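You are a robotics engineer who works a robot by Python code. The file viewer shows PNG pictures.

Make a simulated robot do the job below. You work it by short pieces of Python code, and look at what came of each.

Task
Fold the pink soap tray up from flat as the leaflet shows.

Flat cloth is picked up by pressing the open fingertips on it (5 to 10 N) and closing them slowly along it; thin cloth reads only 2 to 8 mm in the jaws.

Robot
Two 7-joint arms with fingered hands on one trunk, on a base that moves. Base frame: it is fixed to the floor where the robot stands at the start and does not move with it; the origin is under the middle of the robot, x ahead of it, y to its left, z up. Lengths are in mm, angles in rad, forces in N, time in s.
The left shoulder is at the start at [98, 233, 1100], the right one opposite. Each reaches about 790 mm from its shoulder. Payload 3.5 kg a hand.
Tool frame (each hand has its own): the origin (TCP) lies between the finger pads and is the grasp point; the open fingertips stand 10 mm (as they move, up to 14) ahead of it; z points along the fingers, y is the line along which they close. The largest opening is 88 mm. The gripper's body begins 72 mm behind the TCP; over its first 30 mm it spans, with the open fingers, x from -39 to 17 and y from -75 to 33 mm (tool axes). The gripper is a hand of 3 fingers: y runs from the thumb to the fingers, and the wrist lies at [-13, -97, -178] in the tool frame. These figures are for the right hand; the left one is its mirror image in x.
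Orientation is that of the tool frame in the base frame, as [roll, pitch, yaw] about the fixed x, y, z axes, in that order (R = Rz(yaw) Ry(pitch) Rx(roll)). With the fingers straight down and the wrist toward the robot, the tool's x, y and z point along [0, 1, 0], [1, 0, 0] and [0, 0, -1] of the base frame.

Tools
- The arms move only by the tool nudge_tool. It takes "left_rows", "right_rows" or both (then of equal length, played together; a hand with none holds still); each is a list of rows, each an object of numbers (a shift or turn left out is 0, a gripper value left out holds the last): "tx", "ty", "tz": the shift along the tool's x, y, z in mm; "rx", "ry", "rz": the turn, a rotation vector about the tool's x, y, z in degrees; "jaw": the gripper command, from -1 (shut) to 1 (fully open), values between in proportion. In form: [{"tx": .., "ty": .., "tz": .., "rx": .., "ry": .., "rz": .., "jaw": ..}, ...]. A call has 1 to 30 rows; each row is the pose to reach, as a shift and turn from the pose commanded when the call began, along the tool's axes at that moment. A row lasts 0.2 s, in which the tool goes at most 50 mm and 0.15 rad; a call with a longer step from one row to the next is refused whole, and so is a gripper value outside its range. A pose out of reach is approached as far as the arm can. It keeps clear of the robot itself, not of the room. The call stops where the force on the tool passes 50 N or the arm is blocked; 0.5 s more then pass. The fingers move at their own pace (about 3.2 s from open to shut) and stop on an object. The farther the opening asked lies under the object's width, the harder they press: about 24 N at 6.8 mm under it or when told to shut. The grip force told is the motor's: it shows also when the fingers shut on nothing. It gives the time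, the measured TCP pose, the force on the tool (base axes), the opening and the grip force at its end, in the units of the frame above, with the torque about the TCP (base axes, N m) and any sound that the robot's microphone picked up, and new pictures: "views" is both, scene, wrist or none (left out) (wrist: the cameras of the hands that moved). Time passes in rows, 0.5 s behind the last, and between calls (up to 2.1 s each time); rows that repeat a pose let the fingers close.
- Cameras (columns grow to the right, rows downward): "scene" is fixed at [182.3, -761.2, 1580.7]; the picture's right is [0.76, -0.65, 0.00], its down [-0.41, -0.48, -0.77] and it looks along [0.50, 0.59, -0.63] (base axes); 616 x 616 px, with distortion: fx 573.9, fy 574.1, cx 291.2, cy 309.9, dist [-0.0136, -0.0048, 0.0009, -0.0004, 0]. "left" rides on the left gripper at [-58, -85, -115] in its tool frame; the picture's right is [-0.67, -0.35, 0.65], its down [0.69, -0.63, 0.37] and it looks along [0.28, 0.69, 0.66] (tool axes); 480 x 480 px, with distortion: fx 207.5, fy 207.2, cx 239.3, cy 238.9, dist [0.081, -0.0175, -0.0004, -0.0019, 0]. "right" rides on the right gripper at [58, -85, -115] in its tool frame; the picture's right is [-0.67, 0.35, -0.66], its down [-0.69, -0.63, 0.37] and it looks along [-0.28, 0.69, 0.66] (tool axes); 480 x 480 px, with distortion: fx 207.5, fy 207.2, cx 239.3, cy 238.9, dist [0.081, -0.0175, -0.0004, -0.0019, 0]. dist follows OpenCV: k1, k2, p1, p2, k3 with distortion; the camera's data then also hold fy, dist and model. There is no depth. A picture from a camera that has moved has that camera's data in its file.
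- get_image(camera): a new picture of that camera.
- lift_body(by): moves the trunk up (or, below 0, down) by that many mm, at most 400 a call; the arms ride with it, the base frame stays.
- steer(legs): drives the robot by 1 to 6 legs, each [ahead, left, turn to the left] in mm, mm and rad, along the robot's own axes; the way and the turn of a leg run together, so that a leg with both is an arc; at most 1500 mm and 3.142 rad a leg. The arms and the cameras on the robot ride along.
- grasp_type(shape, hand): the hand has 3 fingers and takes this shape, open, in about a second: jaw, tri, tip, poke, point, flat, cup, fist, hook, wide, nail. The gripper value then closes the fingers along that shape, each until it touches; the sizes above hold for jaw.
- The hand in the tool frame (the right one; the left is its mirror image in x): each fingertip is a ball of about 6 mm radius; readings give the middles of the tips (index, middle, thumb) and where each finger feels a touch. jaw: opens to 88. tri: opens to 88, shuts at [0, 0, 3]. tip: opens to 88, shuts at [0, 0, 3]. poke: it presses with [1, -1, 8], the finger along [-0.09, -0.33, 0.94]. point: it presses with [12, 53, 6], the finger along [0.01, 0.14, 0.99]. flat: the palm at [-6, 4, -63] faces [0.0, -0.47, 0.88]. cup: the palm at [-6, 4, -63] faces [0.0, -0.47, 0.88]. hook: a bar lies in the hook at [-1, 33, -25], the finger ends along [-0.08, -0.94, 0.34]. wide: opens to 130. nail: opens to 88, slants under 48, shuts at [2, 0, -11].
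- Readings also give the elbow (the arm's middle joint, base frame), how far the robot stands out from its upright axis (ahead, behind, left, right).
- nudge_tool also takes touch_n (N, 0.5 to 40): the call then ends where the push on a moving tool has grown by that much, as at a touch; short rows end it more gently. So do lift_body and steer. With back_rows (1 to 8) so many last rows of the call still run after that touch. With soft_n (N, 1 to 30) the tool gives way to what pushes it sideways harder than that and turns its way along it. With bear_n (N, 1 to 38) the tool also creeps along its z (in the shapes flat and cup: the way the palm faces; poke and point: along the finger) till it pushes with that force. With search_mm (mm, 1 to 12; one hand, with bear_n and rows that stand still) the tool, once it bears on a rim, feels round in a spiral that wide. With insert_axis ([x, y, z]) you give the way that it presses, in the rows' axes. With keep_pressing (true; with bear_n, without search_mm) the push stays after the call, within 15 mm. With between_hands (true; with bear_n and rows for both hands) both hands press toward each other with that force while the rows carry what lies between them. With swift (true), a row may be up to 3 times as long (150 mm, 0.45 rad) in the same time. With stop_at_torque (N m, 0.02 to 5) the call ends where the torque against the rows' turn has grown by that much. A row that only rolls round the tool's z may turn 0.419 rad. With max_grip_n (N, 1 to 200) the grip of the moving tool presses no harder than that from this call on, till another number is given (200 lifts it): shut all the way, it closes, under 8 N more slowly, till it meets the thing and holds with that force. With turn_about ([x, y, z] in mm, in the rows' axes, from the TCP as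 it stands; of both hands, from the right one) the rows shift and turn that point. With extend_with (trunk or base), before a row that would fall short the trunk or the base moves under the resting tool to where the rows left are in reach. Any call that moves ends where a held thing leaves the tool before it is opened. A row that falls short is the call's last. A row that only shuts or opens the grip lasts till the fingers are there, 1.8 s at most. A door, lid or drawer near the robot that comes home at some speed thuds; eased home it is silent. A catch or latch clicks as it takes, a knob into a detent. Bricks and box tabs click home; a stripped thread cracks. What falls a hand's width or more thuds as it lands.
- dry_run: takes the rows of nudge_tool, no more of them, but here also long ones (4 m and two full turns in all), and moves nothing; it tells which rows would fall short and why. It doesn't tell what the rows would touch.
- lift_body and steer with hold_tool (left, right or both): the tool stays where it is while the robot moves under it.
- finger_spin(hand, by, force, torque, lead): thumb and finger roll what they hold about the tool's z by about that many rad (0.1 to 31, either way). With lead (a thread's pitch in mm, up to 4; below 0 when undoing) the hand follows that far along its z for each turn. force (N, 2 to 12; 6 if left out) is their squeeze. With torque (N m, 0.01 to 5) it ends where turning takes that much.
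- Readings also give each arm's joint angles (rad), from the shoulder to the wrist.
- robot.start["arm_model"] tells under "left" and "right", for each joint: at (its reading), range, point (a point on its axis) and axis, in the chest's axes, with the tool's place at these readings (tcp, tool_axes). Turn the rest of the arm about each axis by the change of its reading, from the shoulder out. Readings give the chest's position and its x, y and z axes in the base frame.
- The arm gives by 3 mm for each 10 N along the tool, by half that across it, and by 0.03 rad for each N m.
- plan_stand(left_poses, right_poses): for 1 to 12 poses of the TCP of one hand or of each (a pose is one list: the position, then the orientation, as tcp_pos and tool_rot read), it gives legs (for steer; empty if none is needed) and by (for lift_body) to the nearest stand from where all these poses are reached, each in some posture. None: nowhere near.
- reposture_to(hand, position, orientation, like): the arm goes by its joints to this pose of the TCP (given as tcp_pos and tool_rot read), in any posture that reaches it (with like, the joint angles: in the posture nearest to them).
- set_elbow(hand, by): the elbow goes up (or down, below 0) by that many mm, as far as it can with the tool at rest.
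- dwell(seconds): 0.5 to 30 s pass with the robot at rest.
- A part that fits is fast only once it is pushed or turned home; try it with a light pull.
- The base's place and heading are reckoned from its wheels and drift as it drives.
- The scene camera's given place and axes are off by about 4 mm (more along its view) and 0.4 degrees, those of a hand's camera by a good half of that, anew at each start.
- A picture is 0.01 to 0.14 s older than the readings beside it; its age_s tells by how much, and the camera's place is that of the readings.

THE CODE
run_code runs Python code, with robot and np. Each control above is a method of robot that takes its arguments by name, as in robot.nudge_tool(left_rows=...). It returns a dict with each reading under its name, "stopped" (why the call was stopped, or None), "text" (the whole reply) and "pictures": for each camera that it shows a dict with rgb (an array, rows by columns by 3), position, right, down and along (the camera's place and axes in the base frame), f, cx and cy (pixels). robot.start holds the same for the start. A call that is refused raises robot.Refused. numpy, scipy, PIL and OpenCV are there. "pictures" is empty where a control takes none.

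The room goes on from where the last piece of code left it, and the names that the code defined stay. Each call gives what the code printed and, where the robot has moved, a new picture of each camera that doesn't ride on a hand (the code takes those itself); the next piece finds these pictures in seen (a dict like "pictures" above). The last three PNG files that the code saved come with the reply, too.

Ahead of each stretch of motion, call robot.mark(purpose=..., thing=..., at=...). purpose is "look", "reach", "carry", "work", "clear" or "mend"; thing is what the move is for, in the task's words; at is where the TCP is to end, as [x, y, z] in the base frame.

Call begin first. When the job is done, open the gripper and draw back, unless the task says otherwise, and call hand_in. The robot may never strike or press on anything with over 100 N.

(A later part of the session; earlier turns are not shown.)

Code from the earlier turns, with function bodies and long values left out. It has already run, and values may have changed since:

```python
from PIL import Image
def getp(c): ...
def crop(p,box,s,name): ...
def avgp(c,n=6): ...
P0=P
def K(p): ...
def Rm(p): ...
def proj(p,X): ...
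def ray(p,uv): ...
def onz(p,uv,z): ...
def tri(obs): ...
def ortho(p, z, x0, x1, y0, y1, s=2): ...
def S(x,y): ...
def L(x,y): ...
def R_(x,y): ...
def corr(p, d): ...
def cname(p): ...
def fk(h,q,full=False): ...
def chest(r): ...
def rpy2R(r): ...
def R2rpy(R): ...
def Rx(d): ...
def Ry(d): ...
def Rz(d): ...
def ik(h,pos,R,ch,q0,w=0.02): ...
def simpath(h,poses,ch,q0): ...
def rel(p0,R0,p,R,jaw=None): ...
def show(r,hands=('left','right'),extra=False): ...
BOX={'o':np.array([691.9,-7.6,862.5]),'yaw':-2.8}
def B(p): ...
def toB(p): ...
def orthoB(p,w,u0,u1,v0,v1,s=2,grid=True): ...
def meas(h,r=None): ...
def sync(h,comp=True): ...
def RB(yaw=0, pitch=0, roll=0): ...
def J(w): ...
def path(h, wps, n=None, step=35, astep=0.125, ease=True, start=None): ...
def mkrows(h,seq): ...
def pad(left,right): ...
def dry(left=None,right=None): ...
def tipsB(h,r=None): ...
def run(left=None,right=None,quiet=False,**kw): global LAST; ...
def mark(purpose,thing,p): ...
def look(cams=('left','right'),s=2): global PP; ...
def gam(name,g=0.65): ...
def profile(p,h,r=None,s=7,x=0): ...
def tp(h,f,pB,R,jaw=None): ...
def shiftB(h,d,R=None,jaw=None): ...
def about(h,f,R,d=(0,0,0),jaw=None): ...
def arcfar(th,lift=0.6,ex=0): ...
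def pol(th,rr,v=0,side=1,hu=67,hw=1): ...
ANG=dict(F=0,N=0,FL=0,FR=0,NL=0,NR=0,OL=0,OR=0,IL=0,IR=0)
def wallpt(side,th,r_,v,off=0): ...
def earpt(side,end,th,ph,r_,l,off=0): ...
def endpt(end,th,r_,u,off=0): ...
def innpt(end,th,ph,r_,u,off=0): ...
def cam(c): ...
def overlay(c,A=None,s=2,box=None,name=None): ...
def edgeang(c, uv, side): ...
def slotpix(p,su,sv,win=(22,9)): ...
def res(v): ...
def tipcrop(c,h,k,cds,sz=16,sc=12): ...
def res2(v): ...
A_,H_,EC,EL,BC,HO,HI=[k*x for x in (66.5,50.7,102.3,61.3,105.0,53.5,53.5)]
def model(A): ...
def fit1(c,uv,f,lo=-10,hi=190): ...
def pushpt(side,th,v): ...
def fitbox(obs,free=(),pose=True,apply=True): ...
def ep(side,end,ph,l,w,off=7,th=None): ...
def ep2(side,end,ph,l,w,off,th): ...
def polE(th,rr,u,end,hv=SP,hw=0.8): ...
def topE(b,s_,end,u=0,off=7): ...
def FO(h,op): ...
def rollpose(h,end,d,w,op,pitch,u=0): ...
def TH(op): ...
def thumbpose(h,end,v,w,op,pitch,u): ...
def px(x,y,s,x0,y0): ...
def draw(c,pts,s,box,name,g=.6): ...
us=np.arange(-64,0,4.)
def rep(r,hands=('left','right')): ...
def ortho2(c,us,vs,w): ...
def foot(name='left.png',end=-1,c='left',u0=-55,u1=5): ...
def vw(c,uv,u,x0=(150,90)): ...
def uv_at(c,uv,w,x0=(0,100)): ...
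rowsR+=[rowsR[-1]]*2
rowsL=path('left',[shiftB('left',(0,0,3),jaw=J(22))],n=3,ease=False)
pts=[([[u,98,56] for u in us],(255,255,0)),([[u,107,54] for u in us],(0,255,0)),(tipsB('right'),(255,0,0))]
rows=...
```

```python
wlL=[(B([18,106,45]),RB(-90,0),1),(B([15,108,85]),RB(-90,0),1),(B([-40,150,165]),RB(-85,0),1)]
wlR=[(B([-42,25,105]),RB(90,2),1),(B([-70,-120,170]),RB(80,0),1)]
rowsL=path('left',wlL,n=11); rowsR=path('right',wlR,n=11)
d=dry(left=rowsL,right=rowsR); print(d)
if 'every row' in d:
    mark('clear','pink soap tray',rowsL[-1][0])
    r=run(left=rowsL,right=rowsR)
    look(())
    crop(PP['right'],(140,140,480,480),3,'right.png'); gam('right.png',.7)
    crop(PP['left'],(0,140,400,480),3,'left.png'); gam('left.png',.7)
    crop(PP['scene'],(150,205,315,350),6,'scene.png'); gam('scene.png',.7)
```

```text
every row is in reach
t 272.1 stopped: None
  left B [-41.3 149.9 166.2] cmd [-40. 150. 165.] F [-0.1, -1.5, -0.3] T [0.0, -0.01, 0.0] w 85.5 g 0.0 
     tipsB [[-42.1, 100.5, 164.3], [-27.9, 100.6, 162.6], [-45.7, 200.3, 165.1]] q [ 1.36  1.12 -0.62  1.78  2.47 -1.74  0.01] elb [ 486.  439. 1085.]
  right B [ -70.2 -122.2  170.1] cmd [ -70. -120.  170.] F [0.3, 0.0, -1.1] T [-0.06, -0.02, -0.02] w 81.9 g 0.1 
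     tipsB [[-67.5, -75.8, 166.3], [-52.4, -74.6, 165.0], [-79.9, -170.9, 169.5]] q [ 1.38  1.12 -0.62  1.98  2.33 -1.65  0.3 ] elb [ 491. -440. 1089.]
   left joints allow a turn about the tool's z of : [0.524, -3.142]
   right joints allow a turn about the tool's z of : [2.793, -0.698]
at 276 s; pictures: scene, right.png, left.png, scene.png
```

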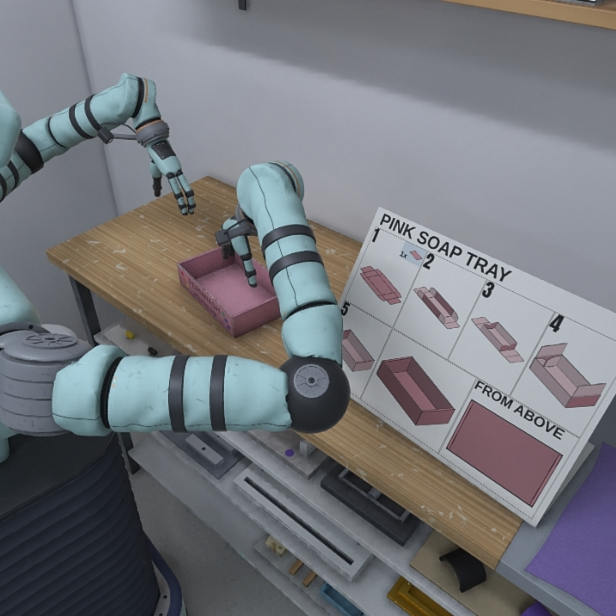

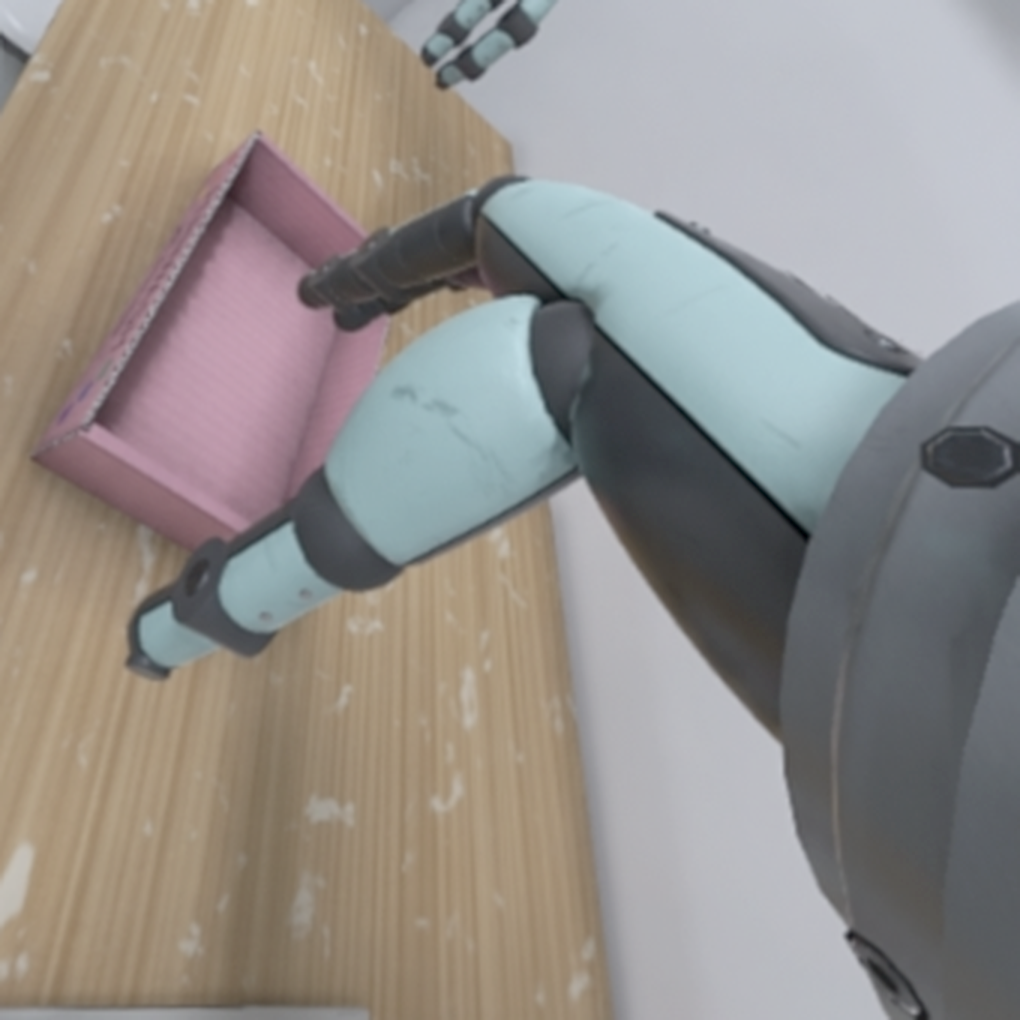

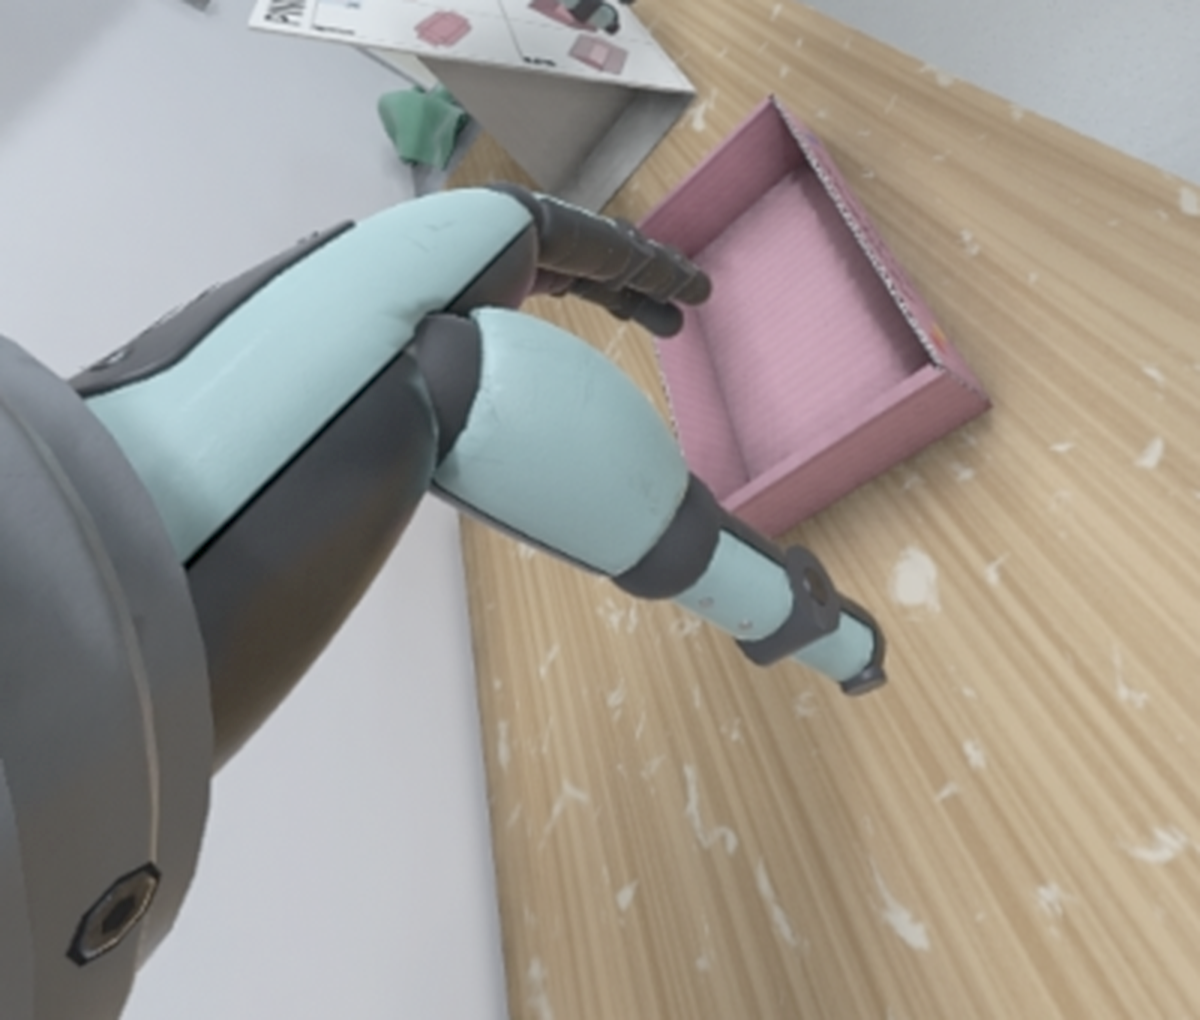

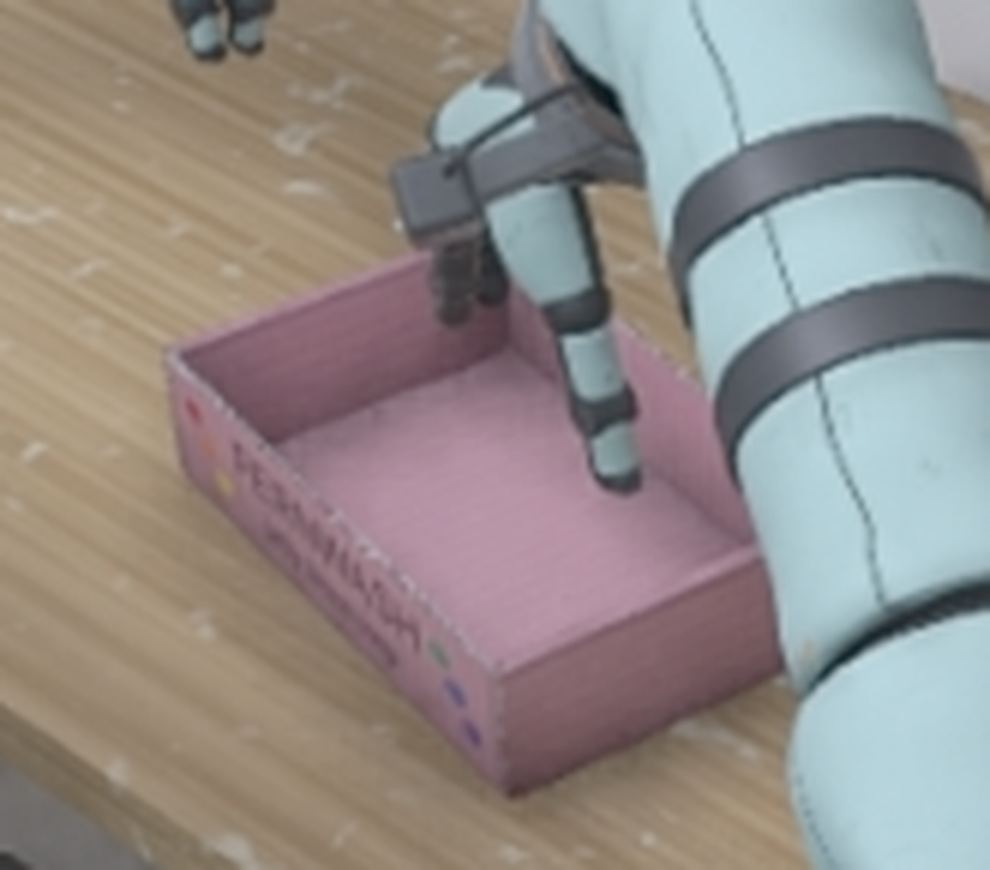

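```python
look(())
obs=[('right',px(33,458,3,140,140),[-68,-107.0,0.5]),('right',px(88,428,3,140,140),lambda A:wallpt(-1,A['N'],H_-1,-EC)),('right',px(255,136,3,140,140),lambda A:wallpt(-1,A['N'],H_-1,EC)),
('left',px(991,405,3,0,140),[-68,107,0.5]),('left',px(941,364,3,0,140),lambda A:wallpt(-1,A['N'],H_-1,EC)),('left',px(773,97,3,0,140),lambda A:wallpt(-1,A['N'],H_-1,-EC)),
('scene',px(510,799,6,150,205),[-68,-107.0,0.5]),('scene',px(185,474,6,150,205),[-68,107,0.5]),('scene',px(509,349,6,150,205),[66.3,100,2]),('scene',px(500,672,6,150,205),lambda A:wallpt(-1,A['N'],H_-1,-EC))]
fitbox(obs,free=('N',))
ANG.update(F=90,OL=90,OR=90,IL=180,IR=180,FL=90,FR=90,NL=90,NR=90); print(BOX)
overlay('left',s=5,box=(190,155,350,340)); gam('left.png',.7)
overlay('scene',s=6,box=(160,230,310,345)); gam('scene.png',.7)
Image.fromarray(np.hstack([P0['scene']['rgb'],PP['scene']['rgb']])).save('cmp.png')
```

```text
shift [-4.9   0.75 -2.31] {'N': np.float64(89.7)} res [-1.8  0.8 -1.5 -0.  -0.2 -2.3  1.2  0.7 -0.3  1.  -0.9  1.3  1.7 -0.
 -0.2 -0.6  1.5 -1.1  0.8 -0.8]
{'o': array([697.12323953,   3.11983489, 860.        ]), 'yaw': np.float64(-3.5071222533091477)}
at 282 s; pictures: left.png, scene.png, cmp.png
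```

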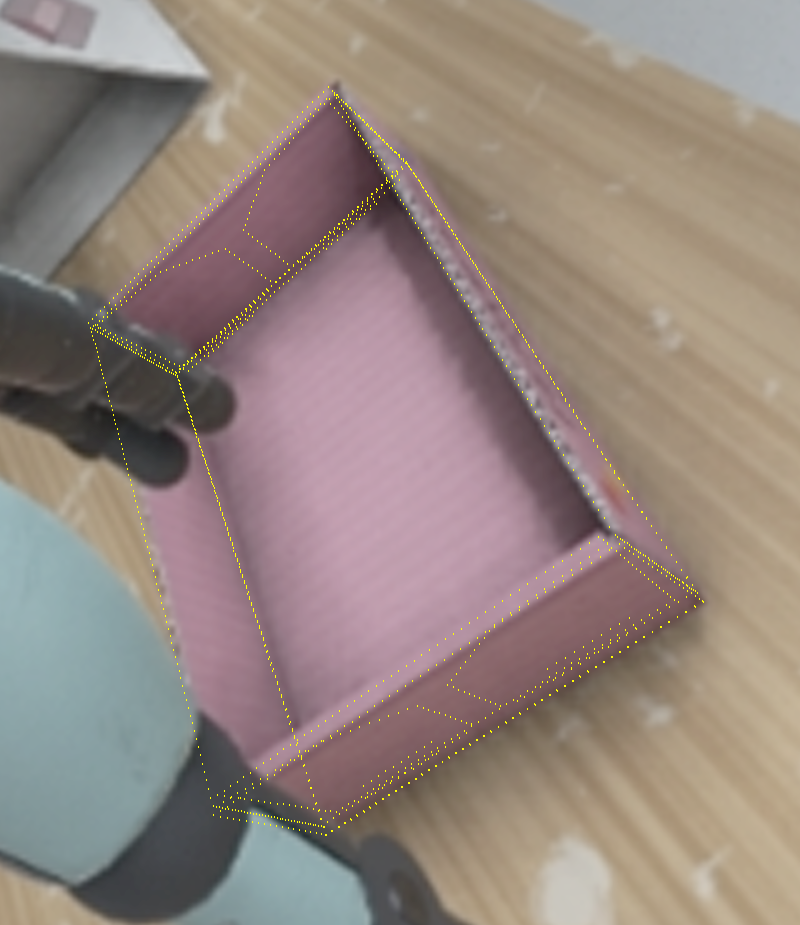

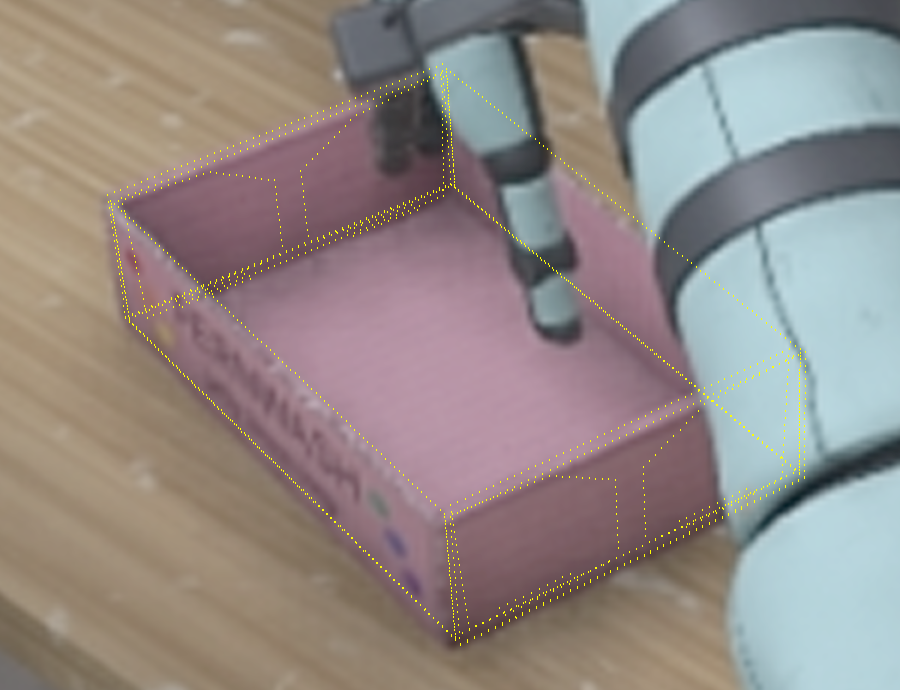

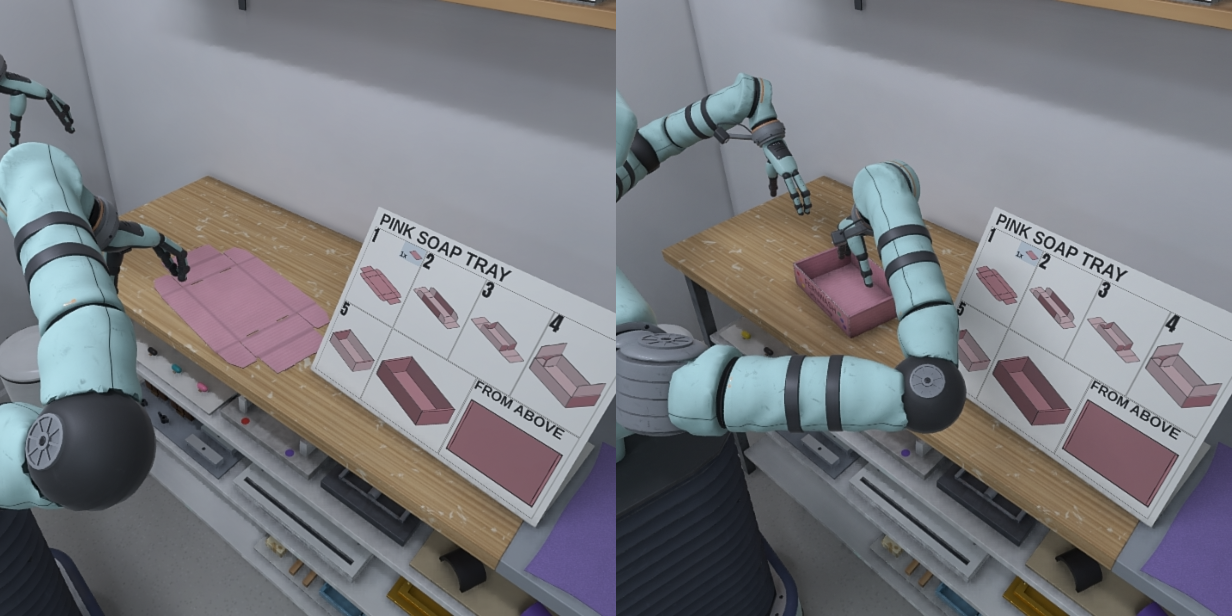

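Request:
hand_in()

```text
Handed in.
```

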